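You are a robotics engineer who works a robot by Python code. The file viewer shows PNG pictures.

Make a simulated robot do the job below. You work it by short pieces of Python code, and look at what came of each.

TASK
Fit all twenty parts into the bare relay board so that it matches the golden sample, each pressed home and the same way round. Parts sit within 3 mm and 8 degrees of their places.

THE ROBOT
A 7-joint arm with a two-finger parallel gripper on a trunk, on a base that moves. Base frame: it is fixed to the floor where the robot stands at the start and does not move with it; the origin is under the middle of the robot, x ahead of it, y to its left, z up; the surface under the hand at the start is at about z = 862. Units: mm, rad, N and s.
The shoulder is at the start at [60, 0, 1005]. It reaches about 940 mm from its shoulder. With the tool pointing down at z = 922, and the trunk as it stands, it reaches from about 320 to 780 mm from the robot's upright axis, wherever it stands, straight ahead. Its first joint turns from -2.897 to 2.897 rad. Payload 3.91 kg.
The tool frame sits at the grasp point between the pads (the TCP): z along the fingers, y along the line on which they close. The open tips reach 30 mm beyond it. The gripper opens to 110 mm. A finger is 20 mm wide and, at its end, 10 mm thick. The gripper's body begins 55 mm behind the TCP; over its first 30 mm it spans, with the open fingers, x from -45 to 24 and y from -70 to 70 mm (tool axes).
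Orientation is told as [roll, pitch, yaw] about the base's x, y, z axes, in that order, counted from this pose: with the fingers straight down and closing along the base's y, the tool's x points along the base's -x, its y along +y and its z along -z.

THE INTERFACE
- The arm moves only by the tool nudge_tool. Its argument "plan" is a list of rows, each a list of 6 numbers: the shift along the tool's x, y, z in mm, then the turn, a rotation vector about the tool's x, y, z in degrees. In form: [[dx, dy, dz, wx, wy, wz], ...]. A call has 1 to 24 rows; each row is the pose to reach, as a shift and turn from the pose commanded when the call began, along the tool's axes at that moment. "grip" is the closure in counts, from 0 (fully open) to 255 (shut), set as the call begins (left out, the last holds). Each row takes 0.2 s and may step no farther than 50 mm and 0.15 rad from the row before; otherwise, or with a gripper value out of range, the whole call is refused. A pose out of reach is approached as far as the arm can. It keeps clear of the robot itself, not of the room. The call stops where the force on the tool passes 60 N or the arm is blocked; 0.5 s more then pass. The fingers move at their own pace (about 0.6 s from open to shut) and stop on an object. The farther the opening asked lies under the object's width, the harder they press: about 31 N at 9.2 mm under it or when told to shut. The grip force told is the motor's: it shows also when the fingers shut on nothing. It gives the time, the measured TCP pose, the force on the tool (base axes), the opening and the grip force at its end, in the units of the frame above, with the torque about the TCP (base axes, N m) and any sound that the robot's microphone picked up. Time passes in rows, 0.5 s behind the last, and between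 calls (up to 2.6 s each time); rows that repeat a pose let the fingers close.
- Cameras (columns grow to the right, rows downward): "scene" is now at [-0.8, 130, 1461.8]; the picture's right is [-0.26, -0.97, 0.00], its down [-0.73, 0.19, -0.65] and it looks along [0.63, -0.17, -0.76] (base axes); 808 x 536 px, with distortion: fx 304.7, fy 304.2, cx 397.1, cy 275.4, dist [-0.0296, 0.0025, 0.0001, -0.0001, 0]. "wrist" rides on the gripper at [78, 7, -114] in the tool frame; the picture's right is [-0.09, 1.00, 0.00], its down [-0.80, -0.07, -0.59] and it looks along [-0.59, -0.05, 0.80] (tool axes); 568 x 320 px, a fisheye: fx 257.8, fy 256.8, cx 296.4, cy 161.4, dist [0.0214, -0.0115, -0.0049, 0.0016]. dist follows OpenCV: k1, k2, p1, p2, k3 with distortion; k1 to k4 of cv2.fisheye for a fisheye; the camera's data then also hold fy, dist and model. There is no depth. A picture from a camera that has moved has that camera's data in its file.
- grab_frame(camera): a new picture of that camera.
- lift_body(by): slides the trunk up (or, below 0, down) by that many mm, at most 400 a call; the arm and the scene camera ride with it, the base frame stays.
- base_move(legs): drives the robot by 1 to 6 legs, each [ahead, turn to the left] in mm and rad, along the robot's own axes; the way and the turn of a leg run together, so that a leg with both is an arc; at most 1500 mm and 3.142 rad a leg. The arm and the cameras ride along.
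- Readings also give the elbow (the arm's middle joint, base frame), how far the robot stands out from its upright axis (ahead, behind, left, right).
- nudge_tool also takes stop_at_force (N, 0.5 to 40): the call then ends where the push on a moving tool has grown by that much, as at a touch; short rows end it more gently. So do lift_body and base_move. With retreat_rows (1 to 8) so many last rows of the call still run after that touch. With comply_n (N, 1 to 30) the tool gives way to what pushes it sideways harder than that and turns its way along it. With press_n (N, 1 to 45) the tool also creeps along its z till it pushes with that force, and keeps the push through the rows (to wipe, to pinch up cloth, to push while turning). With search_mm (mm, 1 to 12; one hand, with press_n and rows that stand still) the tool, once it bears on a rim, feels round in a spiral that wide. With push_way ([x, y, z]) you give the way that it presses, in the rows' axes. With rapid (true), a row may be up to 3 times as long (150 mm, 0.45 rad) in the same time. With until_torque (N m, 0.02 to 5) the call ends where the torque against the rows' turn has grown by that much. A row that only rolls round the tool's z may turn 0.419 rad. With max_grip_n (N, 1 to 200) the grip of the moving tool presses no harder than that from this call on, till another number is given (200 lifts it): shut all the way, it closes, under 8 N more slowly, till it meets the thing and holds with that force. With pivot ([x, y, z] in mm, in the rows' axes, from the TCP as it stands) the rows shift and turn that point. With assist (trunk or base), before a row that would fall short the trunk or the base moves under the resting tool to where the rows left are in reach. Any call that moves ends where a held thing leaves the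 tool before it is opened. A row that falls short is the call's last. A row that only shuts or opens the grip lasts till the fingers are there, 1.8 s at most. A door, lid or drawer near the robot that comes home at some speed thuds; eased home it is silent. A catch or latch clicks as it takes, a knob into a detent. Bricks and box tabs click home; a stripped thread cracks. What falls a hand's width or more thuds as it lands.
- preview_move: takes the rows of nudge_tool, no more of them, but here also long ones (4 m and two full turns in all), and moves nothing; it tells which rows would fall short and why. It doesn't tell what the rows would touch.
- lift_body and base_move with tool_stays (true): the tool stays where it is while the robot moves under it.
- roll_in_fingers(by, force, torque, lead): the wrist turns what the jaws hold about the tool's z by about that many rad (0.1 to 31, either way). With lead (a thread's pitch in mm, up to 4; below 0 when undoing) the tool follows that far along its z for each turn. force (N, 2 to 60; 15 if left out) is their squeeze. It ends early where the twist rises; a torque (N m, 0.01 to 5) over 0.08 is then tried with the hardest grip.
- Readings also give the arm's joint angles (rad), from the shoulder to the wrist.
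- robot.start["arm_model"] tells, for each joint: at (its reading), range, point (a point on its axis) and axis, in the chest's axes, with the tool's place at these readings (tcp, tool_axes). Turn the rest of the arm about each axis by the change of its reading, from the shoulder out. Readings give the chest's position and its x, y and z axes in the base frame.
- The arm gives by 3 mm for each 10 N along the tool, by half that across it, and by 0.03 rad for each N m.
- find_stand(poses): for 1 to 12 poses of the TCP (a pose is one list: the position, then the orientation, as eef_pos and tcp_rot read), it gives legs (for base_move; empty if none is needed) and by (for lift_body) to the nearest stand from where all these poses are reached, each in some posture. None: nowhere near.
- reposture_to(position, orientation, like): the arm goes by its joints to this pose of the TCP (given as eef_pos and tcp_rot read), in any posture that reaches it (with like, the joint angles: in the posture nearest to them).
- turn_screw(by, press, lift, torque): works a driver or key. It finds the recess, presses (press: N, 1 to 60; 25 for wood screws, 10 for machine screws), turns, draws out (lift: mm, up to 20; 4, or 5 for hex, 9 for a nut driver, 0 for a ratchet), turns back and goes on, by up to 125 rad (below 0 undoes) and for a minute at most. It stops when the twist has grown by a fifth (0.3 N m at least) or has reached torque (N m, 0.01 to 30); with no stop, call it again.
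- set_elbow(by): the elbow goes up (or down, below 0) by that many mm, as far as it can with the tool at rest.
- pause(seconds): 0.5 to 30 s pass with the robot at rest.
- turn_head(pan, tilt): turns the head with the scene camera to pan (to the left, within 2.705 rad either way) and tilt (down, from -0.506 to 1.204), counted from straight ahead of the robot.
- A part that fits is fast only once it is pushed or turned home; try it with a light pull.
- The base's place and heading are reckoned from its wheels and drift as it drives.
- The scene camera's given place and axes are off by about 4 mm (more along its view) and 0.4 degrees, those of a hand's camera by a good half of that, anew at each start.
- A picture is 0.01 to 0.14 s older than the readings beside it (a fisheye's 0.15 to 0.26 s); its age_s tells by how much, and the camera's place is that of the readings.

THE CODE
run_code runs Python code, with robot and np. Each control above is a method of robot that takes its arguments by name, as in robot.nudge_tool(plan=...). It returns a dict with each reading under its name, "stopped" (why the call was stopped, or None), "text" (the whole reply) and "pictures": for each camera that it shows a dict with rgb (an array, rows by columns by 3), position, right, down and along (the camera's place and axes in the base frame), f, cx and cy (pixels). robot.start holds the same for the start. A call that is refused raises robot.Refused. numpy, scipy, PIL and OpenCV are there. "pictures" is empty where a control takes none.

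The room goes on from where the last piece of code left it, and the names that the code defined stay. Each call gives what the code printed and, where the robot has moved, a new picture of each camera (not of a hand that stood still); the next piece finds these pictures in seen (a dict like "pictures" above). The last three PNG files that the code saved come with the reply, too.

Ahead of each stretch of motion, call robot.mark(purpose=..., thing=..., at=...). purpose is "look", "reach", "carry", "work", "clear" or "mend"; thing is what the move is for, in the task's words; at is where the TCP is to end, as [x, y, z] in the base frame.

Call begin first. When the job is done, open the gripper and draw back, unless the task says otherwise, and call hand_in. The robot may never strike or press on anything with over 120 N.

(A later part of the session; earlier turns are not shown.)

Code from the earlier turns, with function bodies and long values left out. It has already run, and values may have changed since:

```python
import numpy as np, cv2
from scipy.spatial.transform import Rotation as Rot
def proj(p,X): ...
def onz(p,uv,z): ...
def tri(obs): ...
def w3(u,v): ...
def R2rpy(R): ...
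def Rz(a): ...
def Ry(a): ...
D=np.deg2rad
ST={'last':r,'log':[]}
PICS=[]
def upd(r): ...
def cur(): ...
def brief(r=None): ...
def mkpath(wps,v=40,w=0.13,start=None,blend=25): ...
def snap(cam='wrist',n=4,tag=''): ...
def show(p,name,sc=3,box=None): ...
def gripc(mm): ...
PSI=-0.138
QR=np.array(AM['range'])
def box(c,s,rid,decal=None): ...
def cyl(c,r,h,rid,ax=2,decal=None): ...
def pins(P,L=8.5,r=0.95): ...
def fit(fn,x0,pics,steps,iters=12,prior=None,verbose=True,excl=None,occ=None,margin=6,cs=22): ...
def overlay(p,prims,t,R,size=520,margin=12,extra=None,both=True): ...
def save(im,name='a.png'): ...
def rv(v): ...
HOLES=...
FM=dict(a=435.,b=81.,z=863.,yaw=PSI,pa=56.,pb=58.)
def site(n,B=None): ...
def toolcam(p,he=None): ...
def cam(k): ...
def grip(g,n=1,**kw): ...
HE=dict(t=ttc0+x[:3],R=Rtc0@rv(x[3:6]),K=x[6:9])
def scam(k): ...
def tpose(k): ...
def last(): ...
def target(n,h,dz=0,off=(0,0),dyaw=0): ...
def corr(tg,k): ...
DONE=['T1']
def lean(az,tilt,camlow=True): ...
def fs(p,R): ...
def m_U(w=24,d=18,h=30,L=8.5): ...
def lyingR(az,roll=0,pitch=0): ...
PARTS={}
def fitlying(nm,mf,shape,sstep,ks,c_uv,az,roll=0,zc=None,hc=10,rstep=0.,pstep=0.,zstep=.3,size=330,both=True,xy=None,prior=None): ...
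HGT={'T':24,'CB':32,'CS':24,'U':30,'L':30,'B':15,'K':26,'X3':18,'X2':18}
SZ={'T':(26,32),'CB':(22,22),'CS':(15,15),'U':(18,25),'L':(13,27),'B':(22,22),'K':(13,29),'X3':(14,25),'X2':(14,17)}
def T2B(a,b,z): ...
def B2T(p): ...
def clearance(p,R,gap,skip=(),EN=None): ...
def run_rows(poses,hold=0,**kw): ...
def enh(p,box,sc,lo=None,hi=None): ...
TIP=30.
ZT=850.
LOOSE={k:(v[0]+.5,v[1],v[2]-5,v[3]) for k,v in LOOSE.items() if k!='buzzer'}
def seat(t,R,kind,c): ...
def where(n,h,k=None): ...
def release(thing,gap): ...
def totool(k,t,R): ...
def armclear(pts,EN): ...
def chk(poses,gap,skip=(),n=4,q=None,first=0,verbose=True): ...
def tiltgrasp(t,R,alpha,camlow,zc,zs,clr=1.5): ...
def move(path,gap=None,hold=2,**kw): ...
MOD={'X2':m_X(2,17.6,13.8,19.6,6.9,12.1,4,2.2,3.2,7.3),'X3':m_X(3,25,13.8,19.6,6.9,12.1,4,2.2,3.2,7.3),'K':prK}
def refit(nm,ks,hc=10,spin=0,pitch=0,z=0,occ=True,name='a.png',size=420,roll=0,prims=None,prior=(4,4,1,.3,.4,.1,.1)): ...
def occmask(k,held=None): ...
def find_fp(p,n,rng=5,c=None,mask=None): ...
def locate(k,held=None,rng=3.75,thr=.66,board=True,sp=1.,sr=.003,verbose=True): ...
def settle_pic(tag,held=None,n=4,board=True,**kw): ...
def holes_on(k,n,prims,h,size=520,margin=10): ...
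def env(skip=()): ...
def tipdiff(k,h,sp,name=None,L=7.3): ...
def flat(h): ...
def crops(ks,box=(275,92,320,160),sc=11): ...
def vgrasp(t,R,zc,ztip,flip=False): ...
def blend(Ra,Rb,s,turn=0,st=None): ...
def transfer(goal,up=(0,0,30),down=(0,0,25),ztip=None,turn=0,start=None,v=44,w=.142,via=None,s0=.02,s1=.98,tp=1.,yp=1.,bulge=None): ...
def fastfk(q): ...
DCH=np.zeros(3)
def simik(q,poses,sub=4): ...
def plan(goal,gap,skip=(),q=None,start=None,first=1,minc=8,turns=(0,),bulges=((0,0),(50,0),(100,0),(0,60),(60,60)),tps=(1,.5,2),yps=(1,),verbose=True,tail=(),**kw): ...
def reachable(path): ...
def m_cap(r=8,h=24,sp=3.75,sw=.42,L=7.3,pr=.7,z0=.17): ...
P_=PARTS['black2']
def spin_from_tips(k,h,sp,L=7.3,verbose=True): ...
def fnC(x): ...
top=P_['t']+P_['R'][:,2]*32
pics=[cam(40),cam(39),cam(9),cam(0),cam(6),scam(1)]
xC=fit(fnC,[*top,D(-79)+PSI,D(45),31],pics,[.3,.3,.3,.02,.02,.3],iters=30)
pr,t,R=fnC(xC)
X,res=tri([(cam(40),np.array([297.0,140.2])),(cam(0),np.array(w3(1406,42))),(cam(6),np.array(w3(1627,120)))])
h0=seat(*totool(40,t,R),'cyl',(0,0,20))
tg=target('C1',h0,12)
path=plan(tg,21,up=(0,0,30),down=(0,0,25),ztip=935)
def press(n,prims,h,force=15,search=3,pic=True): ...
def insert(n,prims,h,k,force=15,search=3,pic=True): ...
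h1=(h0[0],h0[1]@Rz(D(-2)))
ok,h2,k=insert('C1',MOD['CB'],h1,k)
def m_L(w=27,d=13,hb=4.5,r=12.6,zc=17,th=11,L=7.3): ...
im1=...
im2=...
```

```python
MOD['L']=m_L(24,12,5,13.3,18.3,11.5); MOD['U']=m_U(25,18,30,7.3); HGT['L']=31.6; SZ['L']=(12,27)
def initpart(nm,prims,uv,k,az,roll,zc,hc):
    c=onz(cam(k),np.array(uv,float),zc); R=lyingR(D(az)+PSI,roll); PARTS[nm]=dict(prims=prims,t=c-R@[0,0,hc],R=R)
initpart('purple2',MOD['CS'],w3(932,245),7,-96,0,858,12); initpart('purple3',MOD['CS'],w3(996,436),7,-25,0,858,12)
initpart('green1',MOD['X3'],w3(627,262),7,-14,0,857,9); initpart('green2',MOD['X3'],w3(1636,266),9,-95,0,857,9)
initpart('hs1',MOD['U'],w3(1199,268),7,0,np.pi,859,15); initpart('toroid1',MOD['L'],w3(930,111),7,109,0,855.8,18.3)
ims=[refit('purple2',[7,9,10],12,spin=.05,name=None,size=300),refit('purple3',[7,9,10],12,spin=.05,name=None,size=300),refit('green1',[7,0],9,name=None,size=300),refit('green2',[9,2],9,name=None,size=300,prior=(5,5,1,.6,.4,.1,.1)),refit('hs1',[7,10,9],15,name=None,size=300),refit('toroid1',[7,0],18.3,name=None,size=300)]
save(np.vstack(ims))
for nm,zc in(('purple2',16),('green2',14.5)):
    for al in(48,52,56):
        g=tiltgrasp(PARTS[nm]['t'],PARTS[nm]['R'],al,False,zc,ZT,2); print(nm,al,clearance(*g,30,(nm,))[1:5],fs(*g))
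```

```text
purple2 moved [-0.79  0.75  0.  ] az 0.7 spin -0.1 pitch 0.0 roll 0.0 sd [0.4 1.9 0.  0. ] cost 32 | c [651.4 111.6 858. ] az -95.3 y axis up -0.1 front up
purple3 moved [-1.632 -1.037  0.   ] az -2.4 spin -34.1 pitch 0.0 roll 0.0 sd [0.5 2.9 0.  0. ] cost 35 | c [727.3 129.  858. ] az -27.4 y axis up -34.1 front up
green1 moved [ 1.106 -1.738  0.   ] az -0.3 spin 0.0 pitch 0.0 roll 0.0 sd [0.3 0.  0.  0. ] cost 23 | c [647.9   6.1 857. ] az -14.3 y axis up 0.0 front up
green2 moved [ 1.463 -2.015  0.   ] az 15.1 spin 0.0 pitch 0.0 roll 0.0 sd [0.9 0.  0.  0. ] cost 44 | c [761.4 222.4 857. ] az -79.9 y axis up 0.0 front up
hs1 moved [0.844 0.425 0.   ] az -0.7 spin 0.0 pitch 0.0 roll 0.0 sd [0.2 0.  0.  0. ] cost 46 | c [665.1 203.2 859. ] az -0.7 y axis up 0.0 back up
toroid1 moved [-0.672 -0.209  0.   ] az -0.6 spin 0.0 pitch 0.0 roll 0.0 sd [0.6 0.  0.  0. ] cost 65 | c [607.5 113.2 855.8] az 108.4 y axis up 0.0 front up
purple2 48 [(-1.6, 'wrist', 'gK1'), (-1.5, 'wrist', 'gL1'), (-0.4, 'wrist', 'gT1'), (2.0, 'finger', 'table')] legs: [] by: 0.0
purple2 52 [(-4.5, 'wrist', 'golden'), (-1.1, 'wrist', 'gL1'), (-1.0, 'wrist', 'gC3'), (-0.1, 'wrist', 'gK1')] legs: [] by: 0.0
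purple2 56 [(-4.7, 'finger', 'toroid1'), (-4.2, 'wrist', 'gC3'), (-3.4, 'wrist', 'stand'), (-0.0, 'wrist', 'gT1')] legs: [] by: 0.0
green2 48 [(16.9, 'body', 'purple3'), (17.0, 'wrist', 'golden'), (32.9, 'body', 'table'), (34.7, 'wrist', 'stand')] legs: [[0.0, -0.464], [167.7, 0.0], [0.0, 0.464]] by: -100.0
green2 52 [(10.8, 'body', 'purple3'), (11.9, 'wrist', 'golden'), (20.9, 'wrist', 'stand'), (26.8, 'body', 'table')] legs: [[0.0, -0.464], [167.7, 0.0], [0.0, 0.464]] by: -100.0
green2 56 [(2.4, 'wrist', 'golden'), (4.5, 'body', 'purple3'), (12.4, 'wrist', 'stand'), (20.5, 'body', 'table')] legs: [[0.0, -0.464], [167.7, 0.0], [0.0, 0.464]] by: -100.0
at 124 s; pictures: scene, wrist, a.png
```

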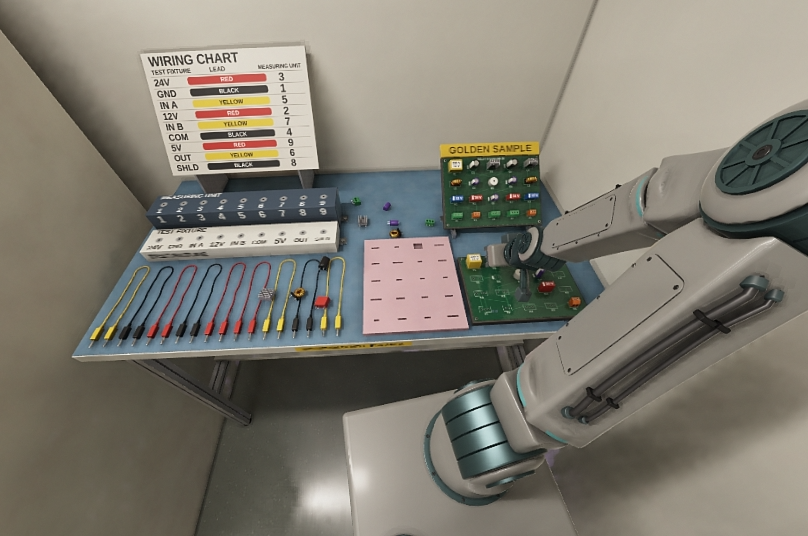

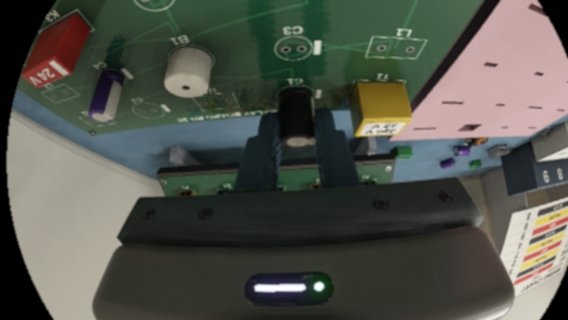

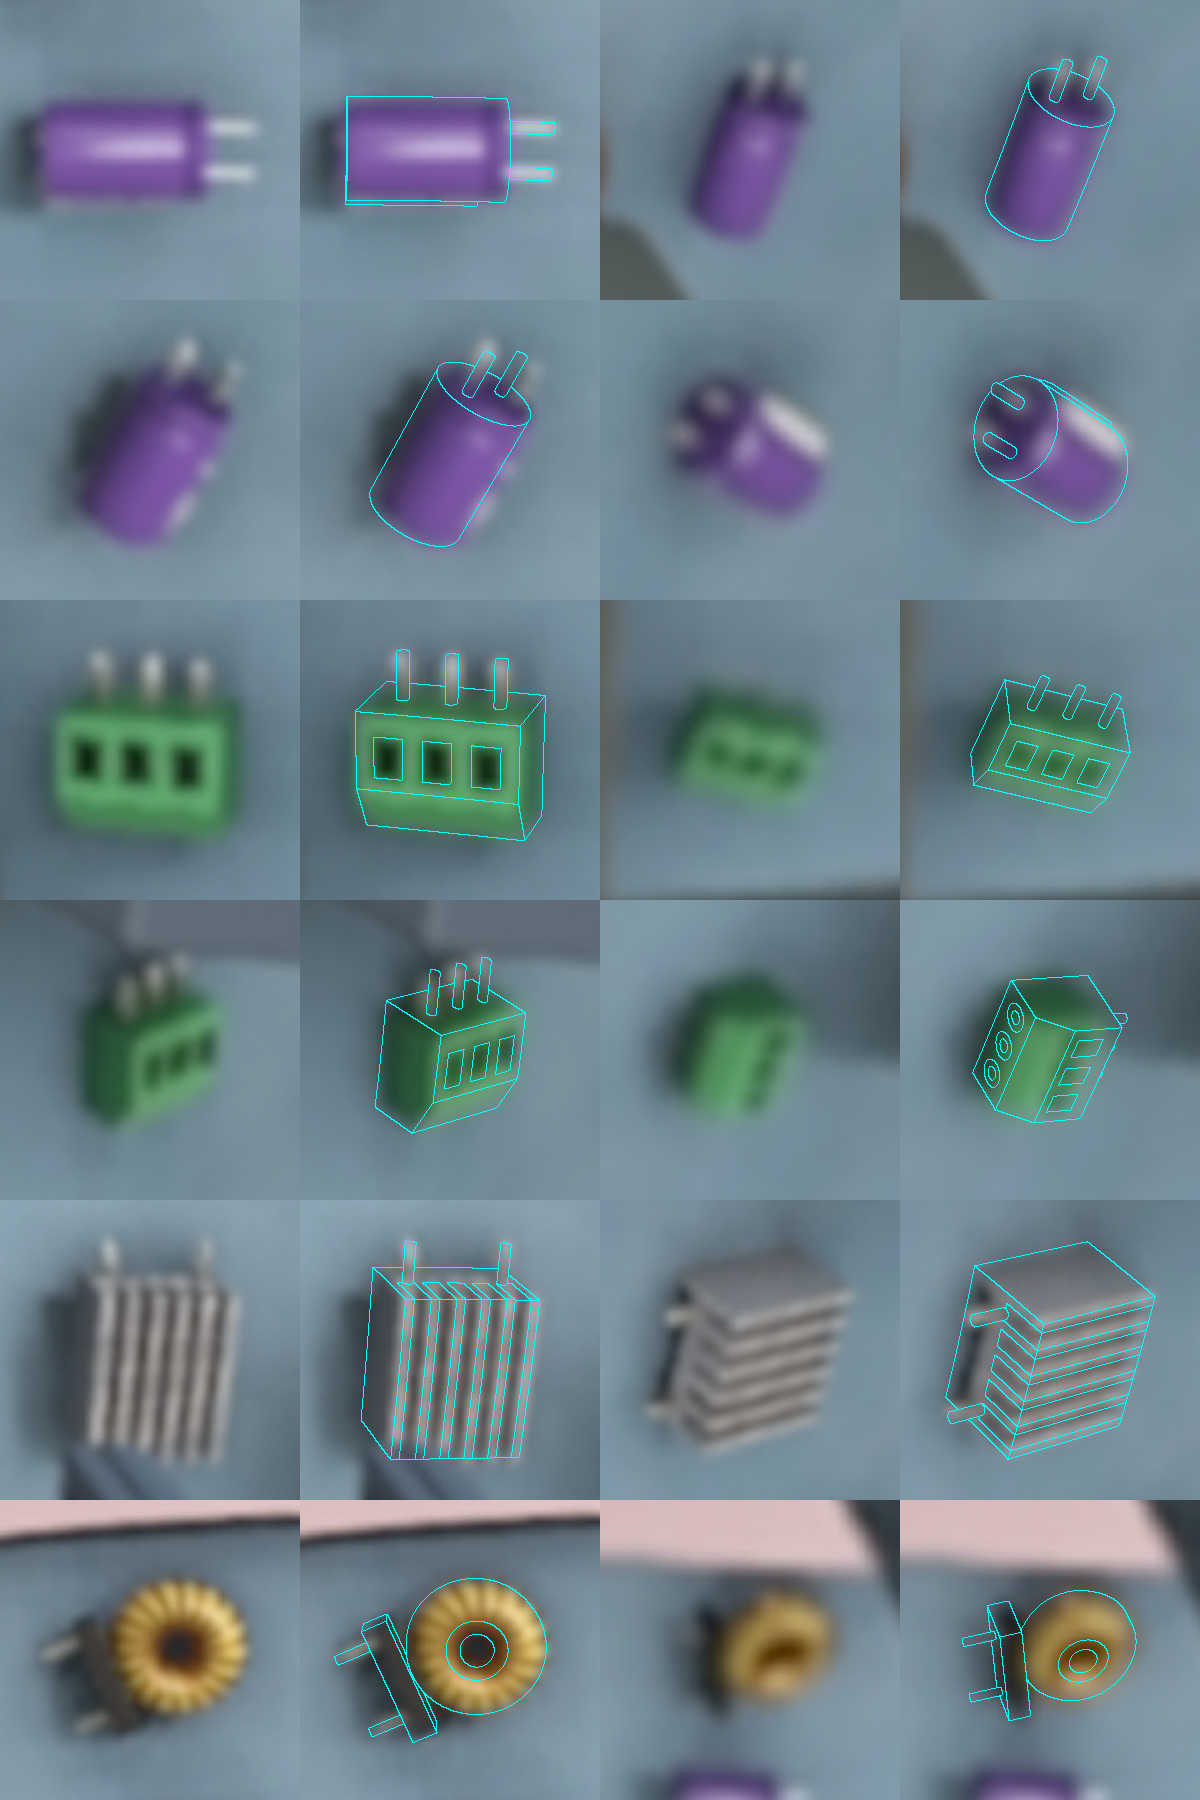

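```python
def iksolve(q,p1,R1,n=40):
    q=np.array(q,float)
    for it in range(n):
        p,R,pts,axs=fastfk(q); J=np.vstack([np.cross(axs,p-pts).T/1000,axs.T]); e=np.r_[(p1-p)/1000,Rot.from_matrix(R1@R.T).as_rotvec()]
        if np.abs(e).max()<2e-4: return q,pts
        dq=J.T@np.linalg.solve(J@J.T+1e-4*np.eye(6),e); q=q+dq*min(1,.5/np.abs(dq).max())
    return None
def postures(p,R,n=25,seed=0):
    rs=np.random.RandomState(seed); out=[]
    for i in range(n):
        o=iksolve([rs.uniform(-1,1),rs.uniform(.1,1),rs.uniform(-1,1),rs.uniform(1.2,2.3),rs.uniform(-1,1),rs.uniform(.3,1.5),rs.uniform(-2.5,2.5)],p,R)
        if o is None: continue
        q,pts=o; q=(q+np.pi)%(2*np.pi)-np.pi; out.append((np.minimum(q-QR[:,0],QR[:,1]-q).min(),q,pts))
    return sorted(out,key=lambda o:-o[0])
def bestm(p,R,d):
    global DCH; DCH=np.array(d,float); EN=[e for e in env() if e[0] in('rightwall','golden','table','unit','chart')]
    o=[x for x in postures(p,R,14) if armclear(x[2],EN)[0][0]>10]; DCH=np.zeros(3)
    return '%5.2f'%o[0][0] if o else ' none'
cases={}
for n in('C2','L1','L2','C3','C5','K1','K4','X1','X2','X3','X4'):
    R=lean(np.pi,D(33)); cases[n]=(site(n)+[0,0,12]-R[:,2]*TIP,R)
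for n,t_,low in(('U1',38,0),('U2',38,0),('K2',33,1)):
    R=lean(0,D(t_),low); cases[n]=(site(n)+[0,0,14]-R[:,2]*TIP,R)
for nm in('purple3','green2','hs1'): cases[nm]=vgrasp(PARTS[nm]['t'],PARTS[nm]['R'],12,852)
R=lean(np.pi/2,D(57),False); cases['stage']=(T2B(500,60,872)-R[:,2]*TIP,R)
ds=[(0,0,0),(0,0,-80),(0,0,-160),(0,0,100),(-60,0,-80),(-120,0,0),(70,0,0)]
print('      ',ds)
for n,(p,R) in cases.items(): print('%8s'%n,*[bestm(p,R,d) for d in ds])
```

```text
[(0, 0, 0), (0, 0, -80), (0, 0, -160), (0, 0, 100), (-60, 0, -80), (-120, 0, 0), (70, 0, 0)]
      C2  0.31  0.38  0.50  0.29  0.51  0.60  0.18
      L1 -0.05  0.04  0.19 -0.07  0.19  0.28 -0.21
      L2  0.33  0.40  0.52  0.31  0.50  0.57  0.23
      C3  0.01  0.10  0.24 -0.01  0.24  0.32 -0.13
      C5  0.00  0.09  0.23 -0.02  0.20  0.26 -0.10
      K1 -0.17 -0.06  0.10 -0.19  0.07  0.14 -0.31
      K4  0.24  0.32  0.44  0.23  0.41  0.45  0.17
      X1 -0.27 -0.15  0.02 -0.30 -0.04  0.01 -0.39
      X2 -0.19 -0.08  0.08 -0.21  0.02  0.07 -0.28
      X3 -0.08  0.01  0.16 -0.10  0.10  0.14 -0.15
      X4  0.04  0.13  0.26  0.02  0.20  0.23 -0.02
      U1  0.49  0.33  0.15  0.66  0.19  0.14  0.64
      U2  0.44  0.29  0.11  0.59  0.11 -0.08  0.60
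      K2  0.63  0.54  0.36  0.61  0.42  0.41  0.42
 purple3  0.81  0.64  0.41  0.93  none  none  1.02
  green2  none  none  none  none  none  none  none
     hs1  0.96  0.79  0.59  1.06  0.58  none  1.00
   stage  0.74  0.76  0.58  0.78  0.79  0.74  0.51
at 124 s; pictures: none, as the robot has not moved
```

```python
initpart('black1',MOD['CB'],(378,42),10,-14,0,862,16)
refit('black1',[10,9,40,39],16,spin=.05,pitch=.02,z=.3,name=None)
initpart('red1',MOD['K'],(193,103),10,0,np.pi,859,12)
im=refit('red1',[10,9,39],12,spin=.04,pitch=.03,z=.3,name='a.png',prior=(5,5,3,.5,.3,.3,.1))
P_=PARTS['black1']; g=vgrasp(P_['t'],P_['R'],18,855.5); pre=(g[0]+[0,0,35],g[1])
p,Rc=cur()
path=plan(pre,30,('black1',),up=-Rc[:,2]*10+[0,0,25],down=(0,0,10),ztip=935,bulges=((0,0),(50,0),(100,0)))
print(clearance(*g,32,('black1',))[:4])
if plan.c>3 and reachable(path):
    release('black capacitor C1',32); robot.mark(purpose='reach',thing='black capacitor',at=list(g[0]))
    move(path); k=settle_pic('black1 pre',board=False); show(PICS[k],'b.png',2)
    refit('black1',[k,10],16,spin=.05,pitch=.02,z=.3,name='c.png')
```

```text
black1 moved [-2.319  0.133 -2.859] az -0.8 spin -3.4 pitch 1.9 roll 0.0 sd [0.1 0.8 0.5 0. ] cost 74 | c [506.3 301.3 859.1] az -14.8 y axis up -3.4 front up
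red1 moved [1.134 1.333 0.919] az -15.9 spin -16.8 pitch -1.2 roll 0.0 sd [0.1 0.3 0.3 0. ] cost 52 | c [384.9 295.3 859.9] az -15.9 y axis up 16.8 back up
plan: turn 0 bulge (0, 0) tp 1 yp 1 score 32.0
clear 13 rows [(18.3, 'finger', 'C1', 1), (26.1, 'finger', 'T1', 1), (31.5, 'finger', 'leads', 12), (31.6, 'finger', 'fixture', 12)] arm [(147.9, 'arm', 'unit', 12)] 
   q end [-3.042 -0.696 -2.361  1.661 -0.557  1.021  1.262] min margin -0.18 (j1) elbow [ 325.    1. 1281.] max dq 0.34
[(-3.5, 'finger', 'leads'), (5.5, 'finger', 'table'), (29.6, 'finger', 'fixture'), (47.5, 'body', 'fixture')]
released: gap 32.3 F [0.2, 0.2, -0.1] []
t 128.0 pos [547.6, 228.1, 920.6] rot [0.003, -0.01, -0.4] F [0.27, 0.31, 0.07] T [0.03, -0.05, 0.06] gap 32.3 gf 0.1 stop None
   q [-2.862, -0.881, -2.004, 1.658, -0.869, 1.182, 1.48] elbow [362.0, -50.9, 1233.5]
   >> joints allow a turn about the tool's z of: [1.396, -4.712]
pic 45 wrist black1 pre
pnp 45 12 [-1.415  0.843  0.617] [-0.691  2.896 -0.473] rms 0.12 | slots 12 
black1 moved [-0.048  0.585  1.267] az 0.8 spin 4.1 pitch -1.2 roll 0.0 sd [0.2 0.6 0.6 0. ] cost 74 | c [506.2 301.9 860.4] az -14.0 y axis up 0.7 front up
at 128 s; pictures: scene, wrist, a.png, b.png, c.png
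```

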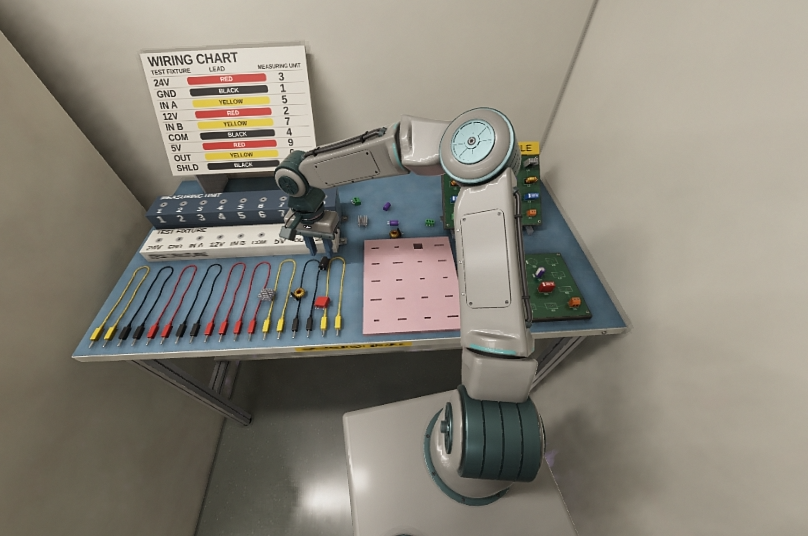

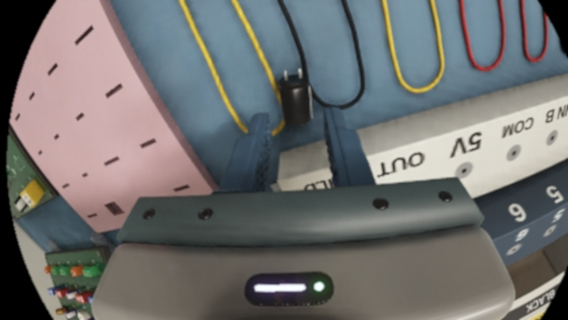

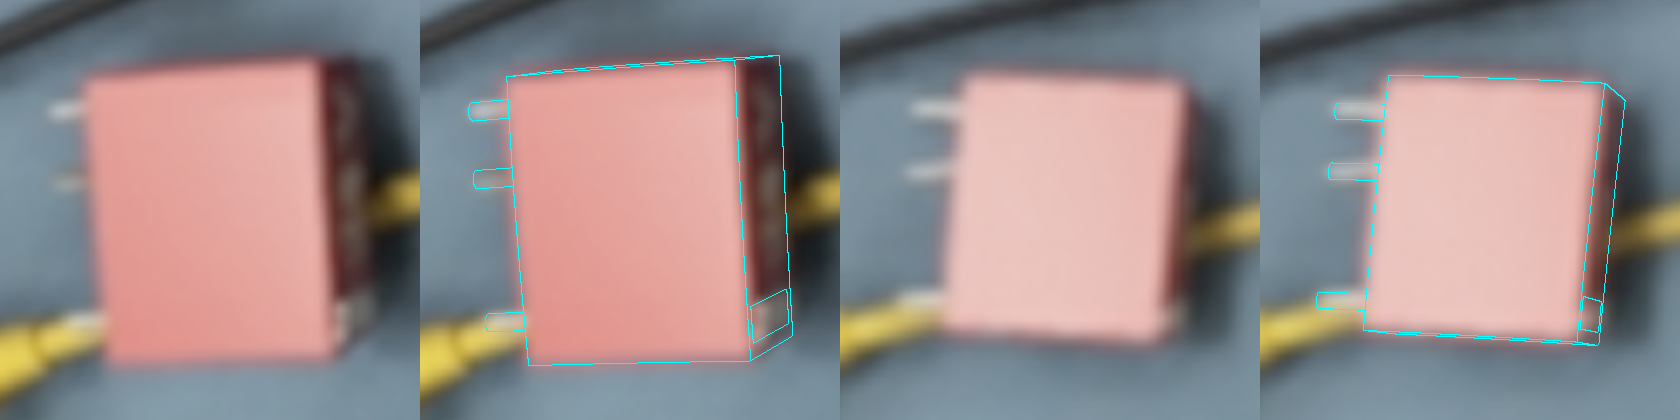

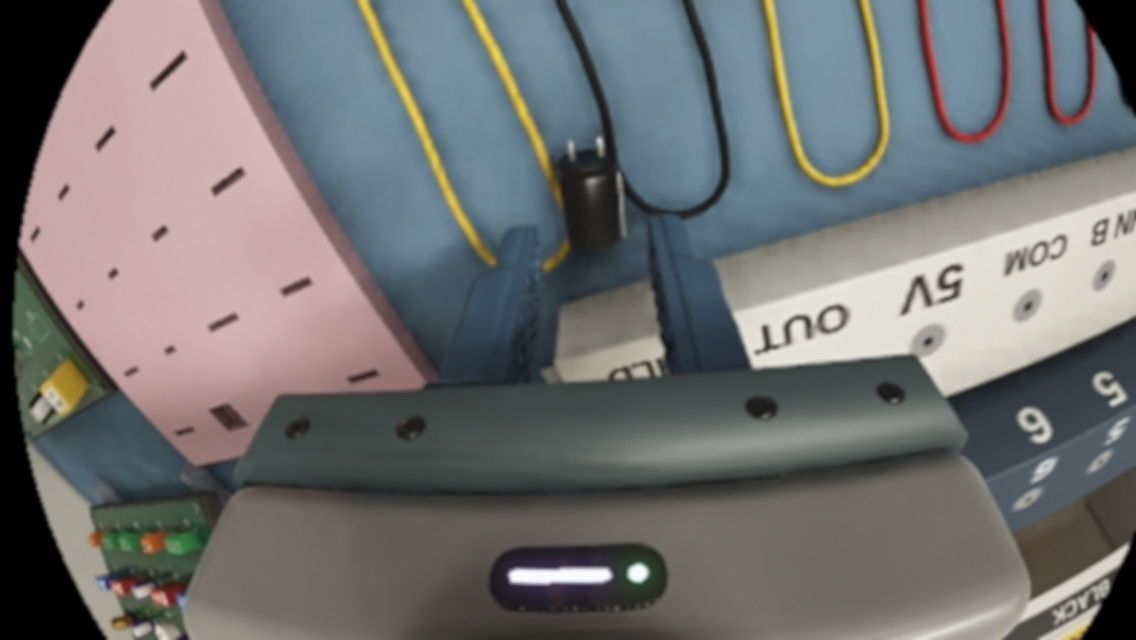

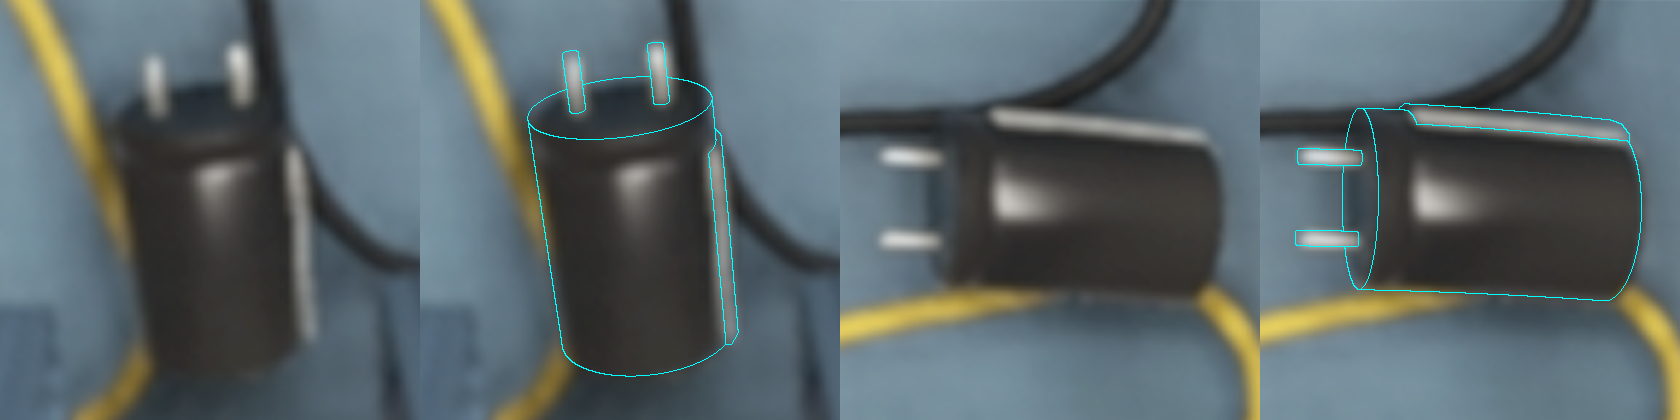

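```python
g=vgrasp(P_['t'],P_['R'],18,856)
path=[corr((g[0]+[0,0,dz],g[1]),k) for dz in(28,16,6,1,0)]
if reachable(path):
    move(path); k=settle_pic('black1 open',board=False); refit('black1',[k,45,10],16,spin=.05,pitch=.02,z=.3,name=None)
    h0=seat(*totool(k,P_['t'],P_['R']),'cyl',(0,0,18)); ko=k
    grip(255,n=2); snap(tag='closed'); save(crops([ko,last()],box=(268,80,325,160),sc=8),'a.png')
def jpath(qa,qb,n=16):
    out=[]
    for s in np.linspace(0,1,n):
        q=np.array(qa)*(1-s)+np.array(qb)*s; p,R,pts,_=fastfk(q); out.append((p,R,pts))
    return out
def jchk(qa,qb,gap,skip=()):
    EN=env(skip); J=jpath(qa,qb); c=min(min(clearance(p,R,gap,EN=EN)[0],armclear(pts,EN)[0]) for p,R,pts in J)
    print('joint path clearance',c,'tips',[B2T(p+R[:,2]*TIP).round().tolist() for p,R,_ in J[::3]]); return c[0]
def stagepose(h,hc,zc,a=466,b=80,az=90):
    """hand pose that lays the part on the foam, top towards az, keeping the hand as it leans against the part"""
    t,R=h; Rg=lean(D(az),0,False); return T2B(a,b,FM['z']+zc)-Rg@(t+R@[0,0,hc]),Rg
sg=stagepose(h0,16,11)
hi=(sg[0]+[0,0,75],sg[1]); o=[x for x in postures(*hi,30) if x[1][1]>0]; o.sort(key=lambda x:abs(x[1][2])+abs(x[1][6])*.01); qn=o[0][1]; print(qn,o[0][2][3])
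p,R=cur(); qa=np.array(ST['last']['joint angles']); qa2=simik(qa,[(p+[0,0,40],R),(p+[0,0,80],R)])[-1][0]
jchk(qa2,qn,22,('black1',))
```

```text
t 129.4 pos [545.2, 227.9, 885.1] rot [-0.001, 0.003, -0.377] F [0.6, -0.07, -0.03] T [-0.02, 0.03, 0.0] gap 32.3 gf 0.0 stop None
   q [-2.866, -0.942, -2.021, 1.684, -0.927, 1.143, 1.492] elbow [375.1, -52.6, 1213.3]
   >> joints allow a turn about the tool's z of: [1.396, -4.712]
pic 46 wrist black1 open
pnp 46 10 [-0.862 -0.932  0.268] [0.896 1.739 0.074] rms 0.14 | slots 10 
black1 moved [-0.325  0.54   2.027] az 0.2 spin 1.6 pitch -0.7 roll 0.0 sd [0.1 0.6 0.5 0. ] cost 73 | c [505.8 302.4 862.4] az -13.8 y axis up 2.3 front up
t 130.2 pos [545.2, 228.0, 884.9] rot [-0.001, 0.003, -0.377] F [0.04, 0.2, 0.01] T [0.0, 0.01, 0.03] gap 20.8 gf 31.4 stop None
   q [-2.866, -0.944, -2.021, 1.684, -0.927, 1.143, 1.492] elbow [379.0, -48.9, 1216.0]
   >> joints allow a turn about the tool's z of: [1.396, -4.712]
pic 47 wrist closed
[-0.029  0.217  0.016  2.043 -0.004  0.882 -1.386] [ 179.073    4.035 1369.635]
joint path clearance (53.1, 'finger', 'fixture') tips [[509.0, 301.0, 935.0], [521.0, 208.0, 1088.0], [486.0, 157.0, 1171.0], [467.0, 148.0, 1156.0], [474.0, 127.0, 1062.0], [466.0, 83.0, 941.0]]
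at 130 s; pictures: scene, wrist, a.png
```

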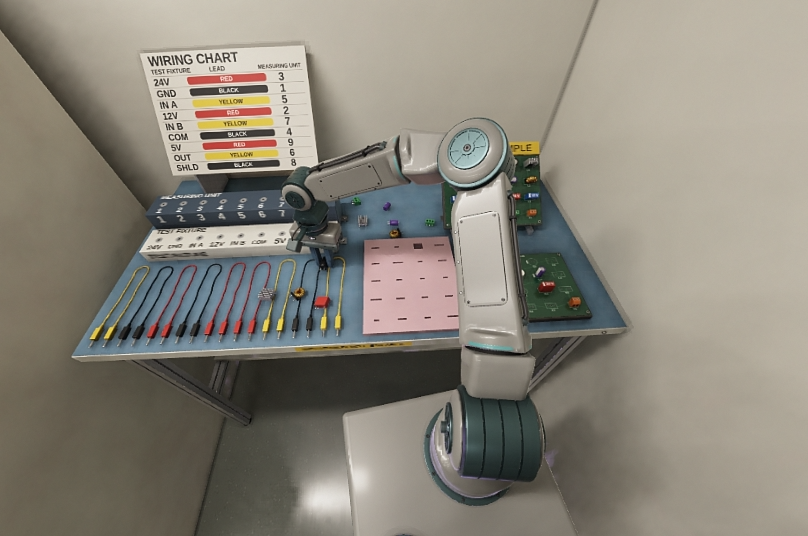

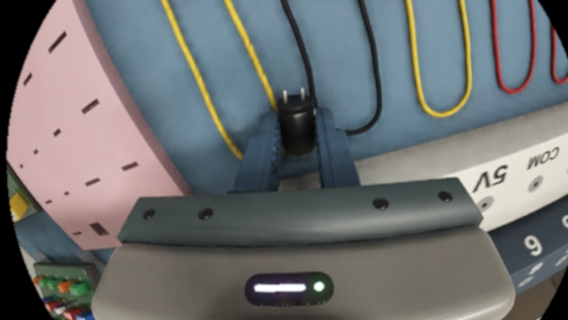

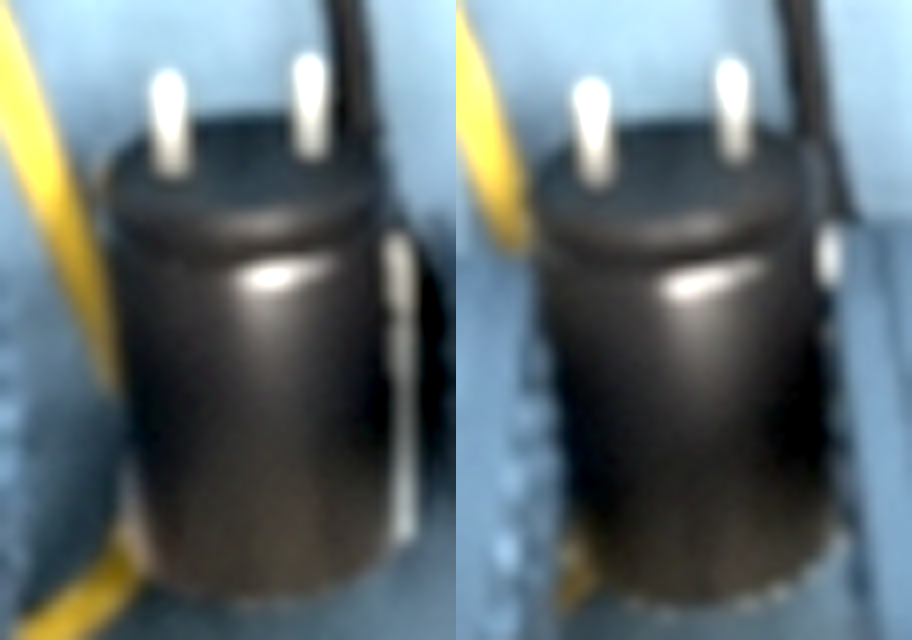

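```python
LOOSE.pop('black1')
robot.mark(purpose='carry',thing='black capacitor, to turn it on the foam',at=list(sg[0]))
move(mkpath([(p+[0,0,40],R),(p+T2B(-8,-25,82),R)],v=35),hold=0)
def repost(pose,like):
    r=upd(robot.reposture_to(position=list(map(float,pose[0])),orientation=list(map(float,R2rpy(pose[1]))),like=list(map(float,like)))); brief(r); return r
try: repost(hi,qn)
except robot.Refused as e: print('refused',e)
```

```text
t 131.4 pos [532.3, 202.7, 967.5] rot [0.0, 0.003, -0.377] F [-0.1, 0.3, -0.5] T [0.02, 0.0, -0.04] gap 20.8 gf 30.8 stop None
   q [-2.747, -0.815, -1.895, 1.691, -0.81, 1.255, 1.415] elbow [337.8, -75.1, 1257.3]
   >> joints allow a turn about the tool's z of: [1.745, -4.712]
refused it found no way there; nothing moved
at 131 s; pictures: scene, wrist
```

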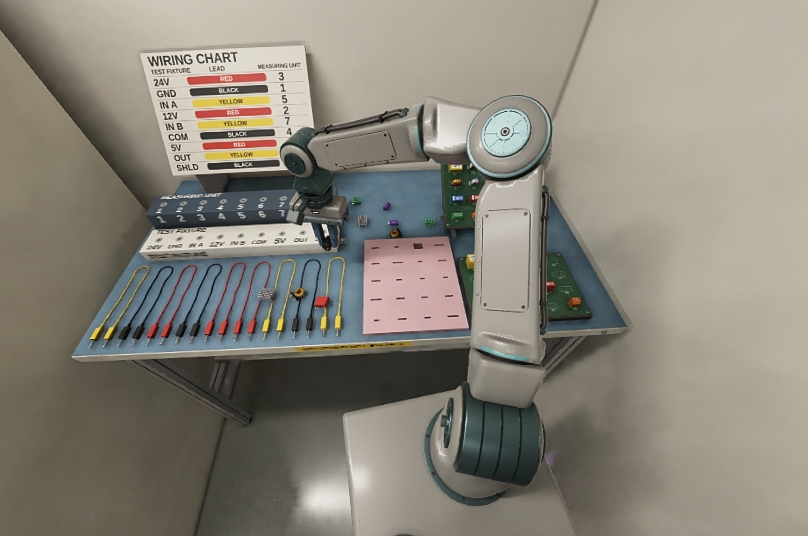

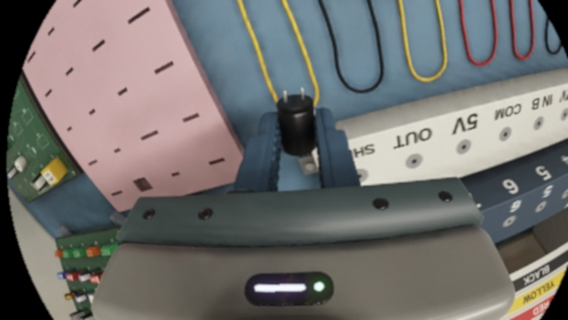

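```python
p,R=cur(); qa=np.array(ST['last']['joint angles'])
for nm,goal in(('no turn',(np.r_[T2B(430,100,0)[:2],965],R)),('no turn2',(np.r_[T2B(400,80,0)[:2],965],R)),('half',(np.r_[T2B(420,80,0)[:2],965],Rz(.8)@R)),('full',hi)):
    pa=mkpath([goal]); print(nm); chk(pa,22); jchk(chk.q,qn,22)
```

```text
no turn
clear 6 rows [(66.9, 'finger', 'fixture', 0), (72.6, 'finger', 'foam', 5), (77.8, 'finger', 'leads', 1), (85.0, 'finger', 'table', 5)] arm [(159.3, 'arm', 'rightwall', 5)] 
   q end [-2.077 -0.666 -1.618  2.147 -0.762  1.102  1.232] min margin 0.19 (j1) elbow [ 208. -188. 1304.] max dq 0.15
joint path clearance (72.6, 'finger', 'foam') tips [[430.0, 100.0, 935.0], [437.0, 76.0, 1022.0], [434.0, 73.0, 1066.0], [440.0, 81.0, 1059.0], [454.0, 86.0, 1009.0], [466.0, 83.0, 941.0]]
no turn2
clear 7 rows [(68.2, 'finger', 'fixture', 0), (72.6, 'finger', 'foam', 6), (77.9, 'finger', 'leads', 1), (85.0, 'finger', 'table', 6)] arm [(142.8, 'arm', 'rightwall', 6)] 
   q end [-1.929 -0.65  -1.512  2.248 -0.751  1.081  1.224] min margin 0.19 (j1) elbow [ 176. -200. 1311.] max dq 0.15
joint path clearance (72.6, 'finger', 'foam') tips [[400.0, 80.0, 935.0], [413.0, 62.0, 1011.0], [418.0, 63.0, 1049.0], [430.0, 73.0, 1043.0], [448.0, 81.0, 1001.0], [466.0, 83.0, 941.0]]
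half
clear 8 rows [(66.8, 'finger', 'fixture', 0), (72.6, 'finger', 'foam', 7), (77.9, 'finger', 'leads', 1), (85.0, 'finger', 'table', 7)] arm [(104.7, 'arm', 'rightwall', 7)] 
   q end [-2.001 -0.863 -1.462  2.19  -0.917  1.257  0.558] min margin 0.18 (j1) elbow [ 214. -244. 1257.] max dq 0.13
joint path clearance (72.6, 'finger', 'foam') tips [[420.0, 80.0, 935.0], [422.0, 50.0, 1031.0], [415.0, 51.0, 1082.0], [423.0, 70.0, 1076.0], [445.0, 83.0, 1021.0], [466.0, 83.0, 941.0]]
full
clear 15 rows [(63.3, 'finger', 'fixture', 0), (76.2, 'finger', 'foam', 3), (78.6, 'finger', 'leads', 0), (87.6, 'finger', 'table', 0)] arm [(90.8, 'arm', 'rightwall', 14)] 
   q end [-2.113 -1.079 -1.418  2.043 -1.065  1.476 -0.405] min margin 0.15 (j1) elbow [ 264. -265. 1191.] max dq 0.14
joint path clearance (71.5, 'arm', 'rightwall') tips [[466.0, 83.0, 941.0], [451.0, 33.0, 1065.0], [421.0, 36.0, 1131.0], [420.0, 69.0, 1121.0], [445.0, 88.0, 1047.0], [466.0, 83.0, 941.0]]
at 131 s; pictures: none, as the robot has not moved
```

```python
move(mkpath([(np.r_[T2B(415,95,0)[:2],965],R)],v=44),hold=0)
try: repost(hi,qn)
except robot.Refused as e: print('refused',e)
```

```text
t 133.1 pos [424.2, 38.0, 966.8] rot [-0.001, 0.003, -0.377] F [0.4, -0.4, -0.1] T [0.02, -0.01, -0.02] gap 20.8 gf 31.3 stop None
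   q [-2.021, -0.663, -1.562, 2.19, -0.759, 1.103, 1.244] elbow [198.4, -191.5, 1306.4]
   >> joints allow a turn about the tool's z of: [2.269, -4.712]
t 137.9 pos [472.6, 18.0, 971.2] rot [-0.005, -0.003, 1.431] F [1.5, 0.4, 0.3] T [0.02, -0.01, 0.01] gap 20.8 gf 31.3 stop None
   q [-0.056, 0.215, -0.016, 2.046, 0.005, 0.878, -1.393] elbow [176.7, 5.0, 1370.2]
at 138 s; pictures: scene, wrist
```

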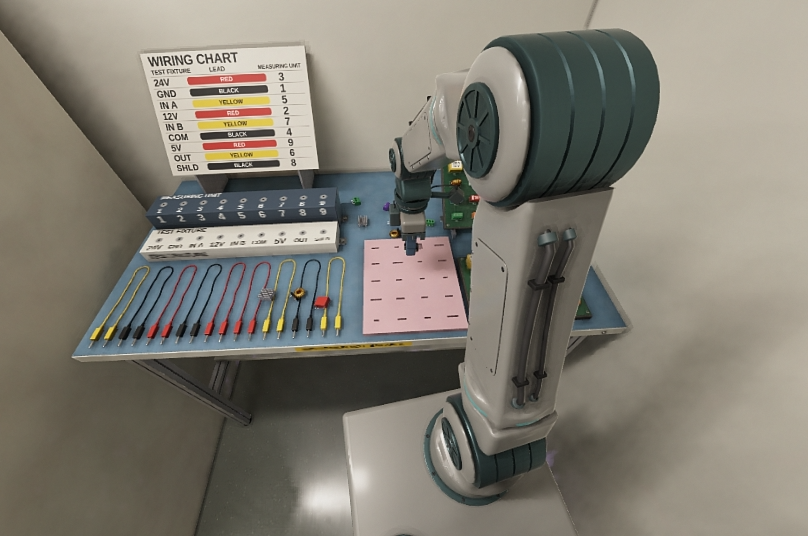

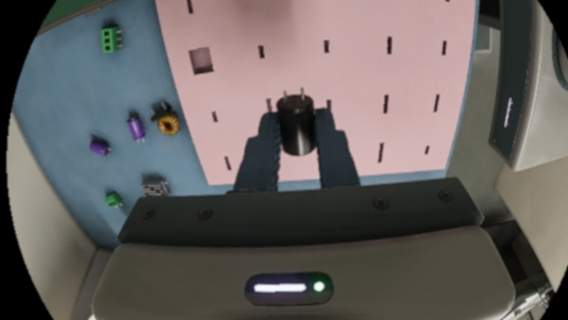

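```python
def setdown(nm,prims,h,hc,zc,gap,sg,path=None):
    """path ends 3 mm over the foam; then down to the touch and let go"""
    if path is not None: r=run_rows(path)
    r=upd(robot.nudge_tool(plan=[list(map(float,np.r_[sg[1].T@[0,0,-d],0,0,0])) for d in(2,4,6,8)],stop_at_force=2.5)); print('  down to',r['eef_pos'],'planned',sg[0].round(1),r['force'],(r['stopped'] or 'NO TOUCH')[:18])
    r=upd(robot.nudge_tool(plan=[[0]*6],grip=gripc(gap)))
    k=settle_pic(nm+' laid',(prims,h),board=False); tt,Rt=tpose(k); t=tt+Rt@h[0]; R=Rt@h[1]
    c=t+R@[0,0,hc]; print('  centre height over foam %.1f'%(c[2]-FM['z'])); c[2]=FM['z']+zc
    z=R[:,2]*[1,1,0]; z/=np.linalg.norm(z); v=np.cross(R[:,2],z); R=rv(v)@R
    PARTS[nm]=dict(prims=prims,t=c-R@[0,0,hc],R=R); return k
def tiltpath(nm,alpha,camlow,zc,zs,k,clr=1.5):
    t,R=PARTS[nm]['t'],PARTS[nm]['R']; tt,Rt=tpose(k); sx=1 if camlow else -1
    c0=tt+Rt@[10*sx,0,TIP]; z0=(c0-t)@R[:,2]; h0_=c0[2]-zs; n=int(np.ceil(alpha/8.))+1; st=np.ones(n); st[0]=.6; st[-1]=.5; out=[]
    for s in np.cumsum(st)/st.sum():
        out.append(corr(tiltgrasp(t,R,alpha*s,camlow,z0+(zc-z0)*s,zs,h0_+(clr-h0_)*s+1.5*np.sin(np.pi*s)),k))
    return out
k=setdown('black1',MOD['CB'],h0,16,11,29,sg,mkpath([(sg[0]+[0,0,3],sg[1])],v=30))
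refit('black1',[k],16,spin=.05,name='a.png',size=330)
path=tiltpath('black1',57,False,20,FM['z'],k,2); chk(path,29)
if chk.mar>.05 and reachable(path):
    robot.mark(purpose='reach',thing='black capacitor, leaning grasp',at=list(path[-1][0]))
    move(path); k1=k; k=settle_pic('black1 open'); refit('black1',[k,k1],16,spin=.05,name='b.png',size=330)
```

```text
down to [473.1, 17.7, 897.5] planned [472.9  17.7 896.3] [1.1, -0.4, 0.5] stopped in row 3: 
pic 48 wrist black1 laid
pnp 48 5 [ 0.696 -1.42   0.121] [-0.018  1.556 -5.603] rms 0.15 | slots 5 
  centre height over foam 11.4
black1 moved [ 1.41  -0.187  0.   ] az 0.6 spin 1.5 pitch 0.0 roll 0.0 sd [0.2 1.1 0.  0. ] cost 83 | c [466.9  80.3 873.3] az 90.6 y axis up 4.2 front up
clear 9 rows [(1.8, 'finger', 'foam', 8), (14.2, 'finger', 'table', 8), (18.7, 'body', 'foam', 8), (31.0, 'body', 'table', 8)] arm [(81.6, 'arm', 'leads', 8)] 
   q end [-0.676  0.703 -0.29   1.901 -0.676  1.241 -0.593] min margin 0.46 (j4) elbow [ 278.  162. 1273.] max dq 0.16
t 143.2 pos [477.5, 39.3, 890.3] rot [-0.012, 1.002, 1.434] F [0.03, -0.02, 0.03] T [0.0, -0.02, -0.01] gap 28.5 gf 0.1 stop None
   q [-0.665, 0.703, -0.281, 1.901, -0.686, 1.248, -0.581] elbow [280.9, 163.2, 1272.1]
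   >> joints allow a turn about the tool's z of: [5.061, -2.618]
pic 49 wrist black1 open
pnp 49 8 [-0.39  -0.819 -0.857] [1.209 0.282 0.889] rms 0.15 | slots 8 
black1 moved [0.009 0.796 0.   ] az 0.1 spin 1.7 pitch 0.0 roll 0.0 sd [0.1 0.7 0.  0. ] cost 68 | c [466.8  81.1 873.3] az 90.8 y axis up 5.9 front up
at 143 s; pictures: scene, wrist, a.png, b.png
```

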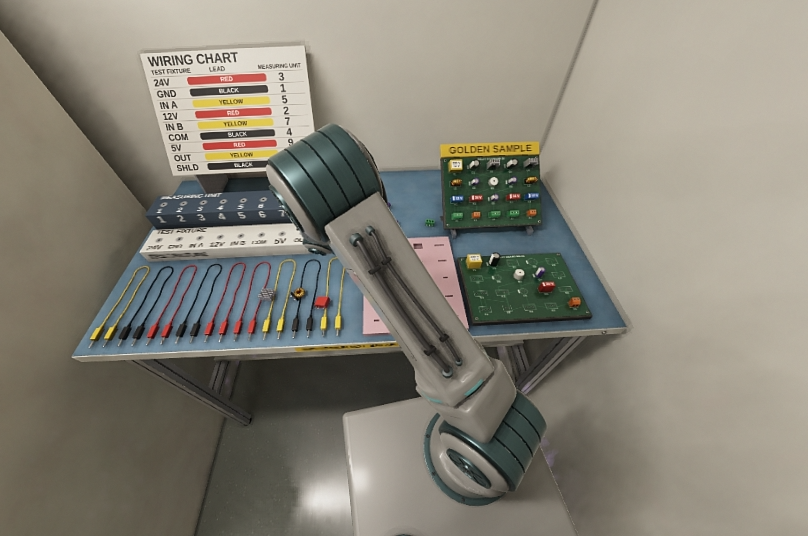

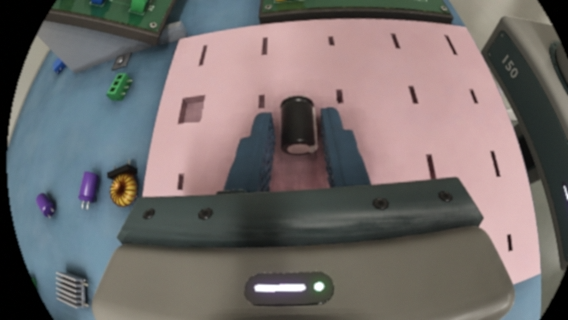

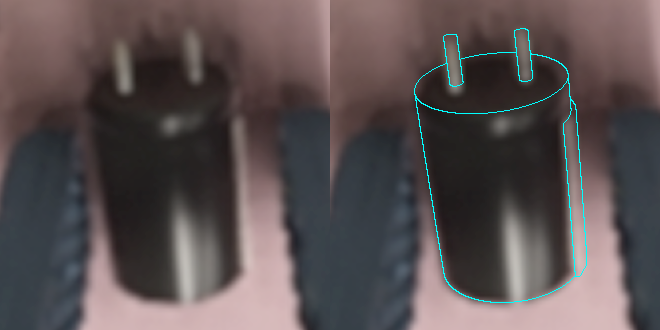

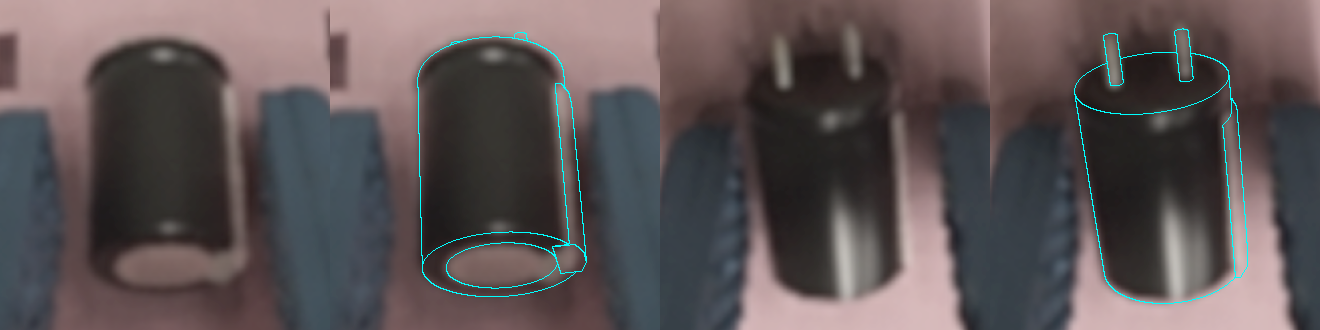

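```python
P_=PARTS['black1']
def centre_and_close(nm,k,kind,hc,thr=.5):
    P_=PARTS[nm]; t,R=totool(k,P_['t'],P_['R']); c=t+R@[0,0,hc]; print('  off centre %.2f'%c[1])
    if abs(c[1])>thr:
        r=upd(robot.nudge_tool(plan=[[0,float(c[1]),0,0,0,0]]*2))
    r=upd(robot.nudge_tool(plan=[[0]*6]*2,grip=255)); print('  closed: gap',r['finger_gap'],'F',r.get('mean force'))
    snap(n=8,tag=nm+' closed'); return seat(t,R,kind,(0,0,hc))
def topview(k,h,hgt,r,sc=14):
    """the top face of a held can, seen square on: columns = part y, rows = part x (back is down)"""
    p=toolcam(PICS[k]); g=np.arange(-r-4,r+4,1/sc); X=np.stack(np.broadcast_arrays(g[:,None],g[None,:],hgt),-1)@h[1].T+h[0]
    uv=proj(p,X).astype(np.float32); im=cv2.remap(p['rgb'].astype(np.float32),uv[...,0],uv[...,1],cv2.INTER_CUBIC); im=(np.clip((im-im.min())/(np.percentile(im,99.5)-im.min()),0,1)**.8*255).astype(np.uint8)
    c=int((r+4)*sc); cv2.circle(im,(c,c),int(r*sc),(0,255,255),1); cv2.circle(im,(c,c),int(.7*r*sc),(0,255,255),1)
    for a in(-20,-10,0,10,20): cv2.line(im,(int(c+(r+1.5)*sc*np.cos(D(a))),int(c-(r+1.5)*sc*np.sin(D(a)))),(int(c+(r+3.5)*sc*np.cos(D(a))),int(c-(r+3.5)*sc*np.sin(D(a)))),(255,0,0) if a else (255,255,0),1)
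    return im
ko=k; ho=totool(ko,P_['t'],P_['R'])
h0=centre_and_close('black1',k,'cyl',20); kc=last()
save(np.hstack([topview(ko,flat(ho),31.1,11),topview(kc,flat(h0),31.1,11),topview(44,flat(h2),31.1,11)]),'a.png')
save(crops([48,ko,kc],box=(272,85,325,160),sc=9),'b.png')
```

```text
off centre 0.89
  closed: gap 20.3 F [-0.05, -0.09, -0.2]
pic 50 wrist black1 closed
at 145 s; pictures: scene, wrist, a.png, b.png
```

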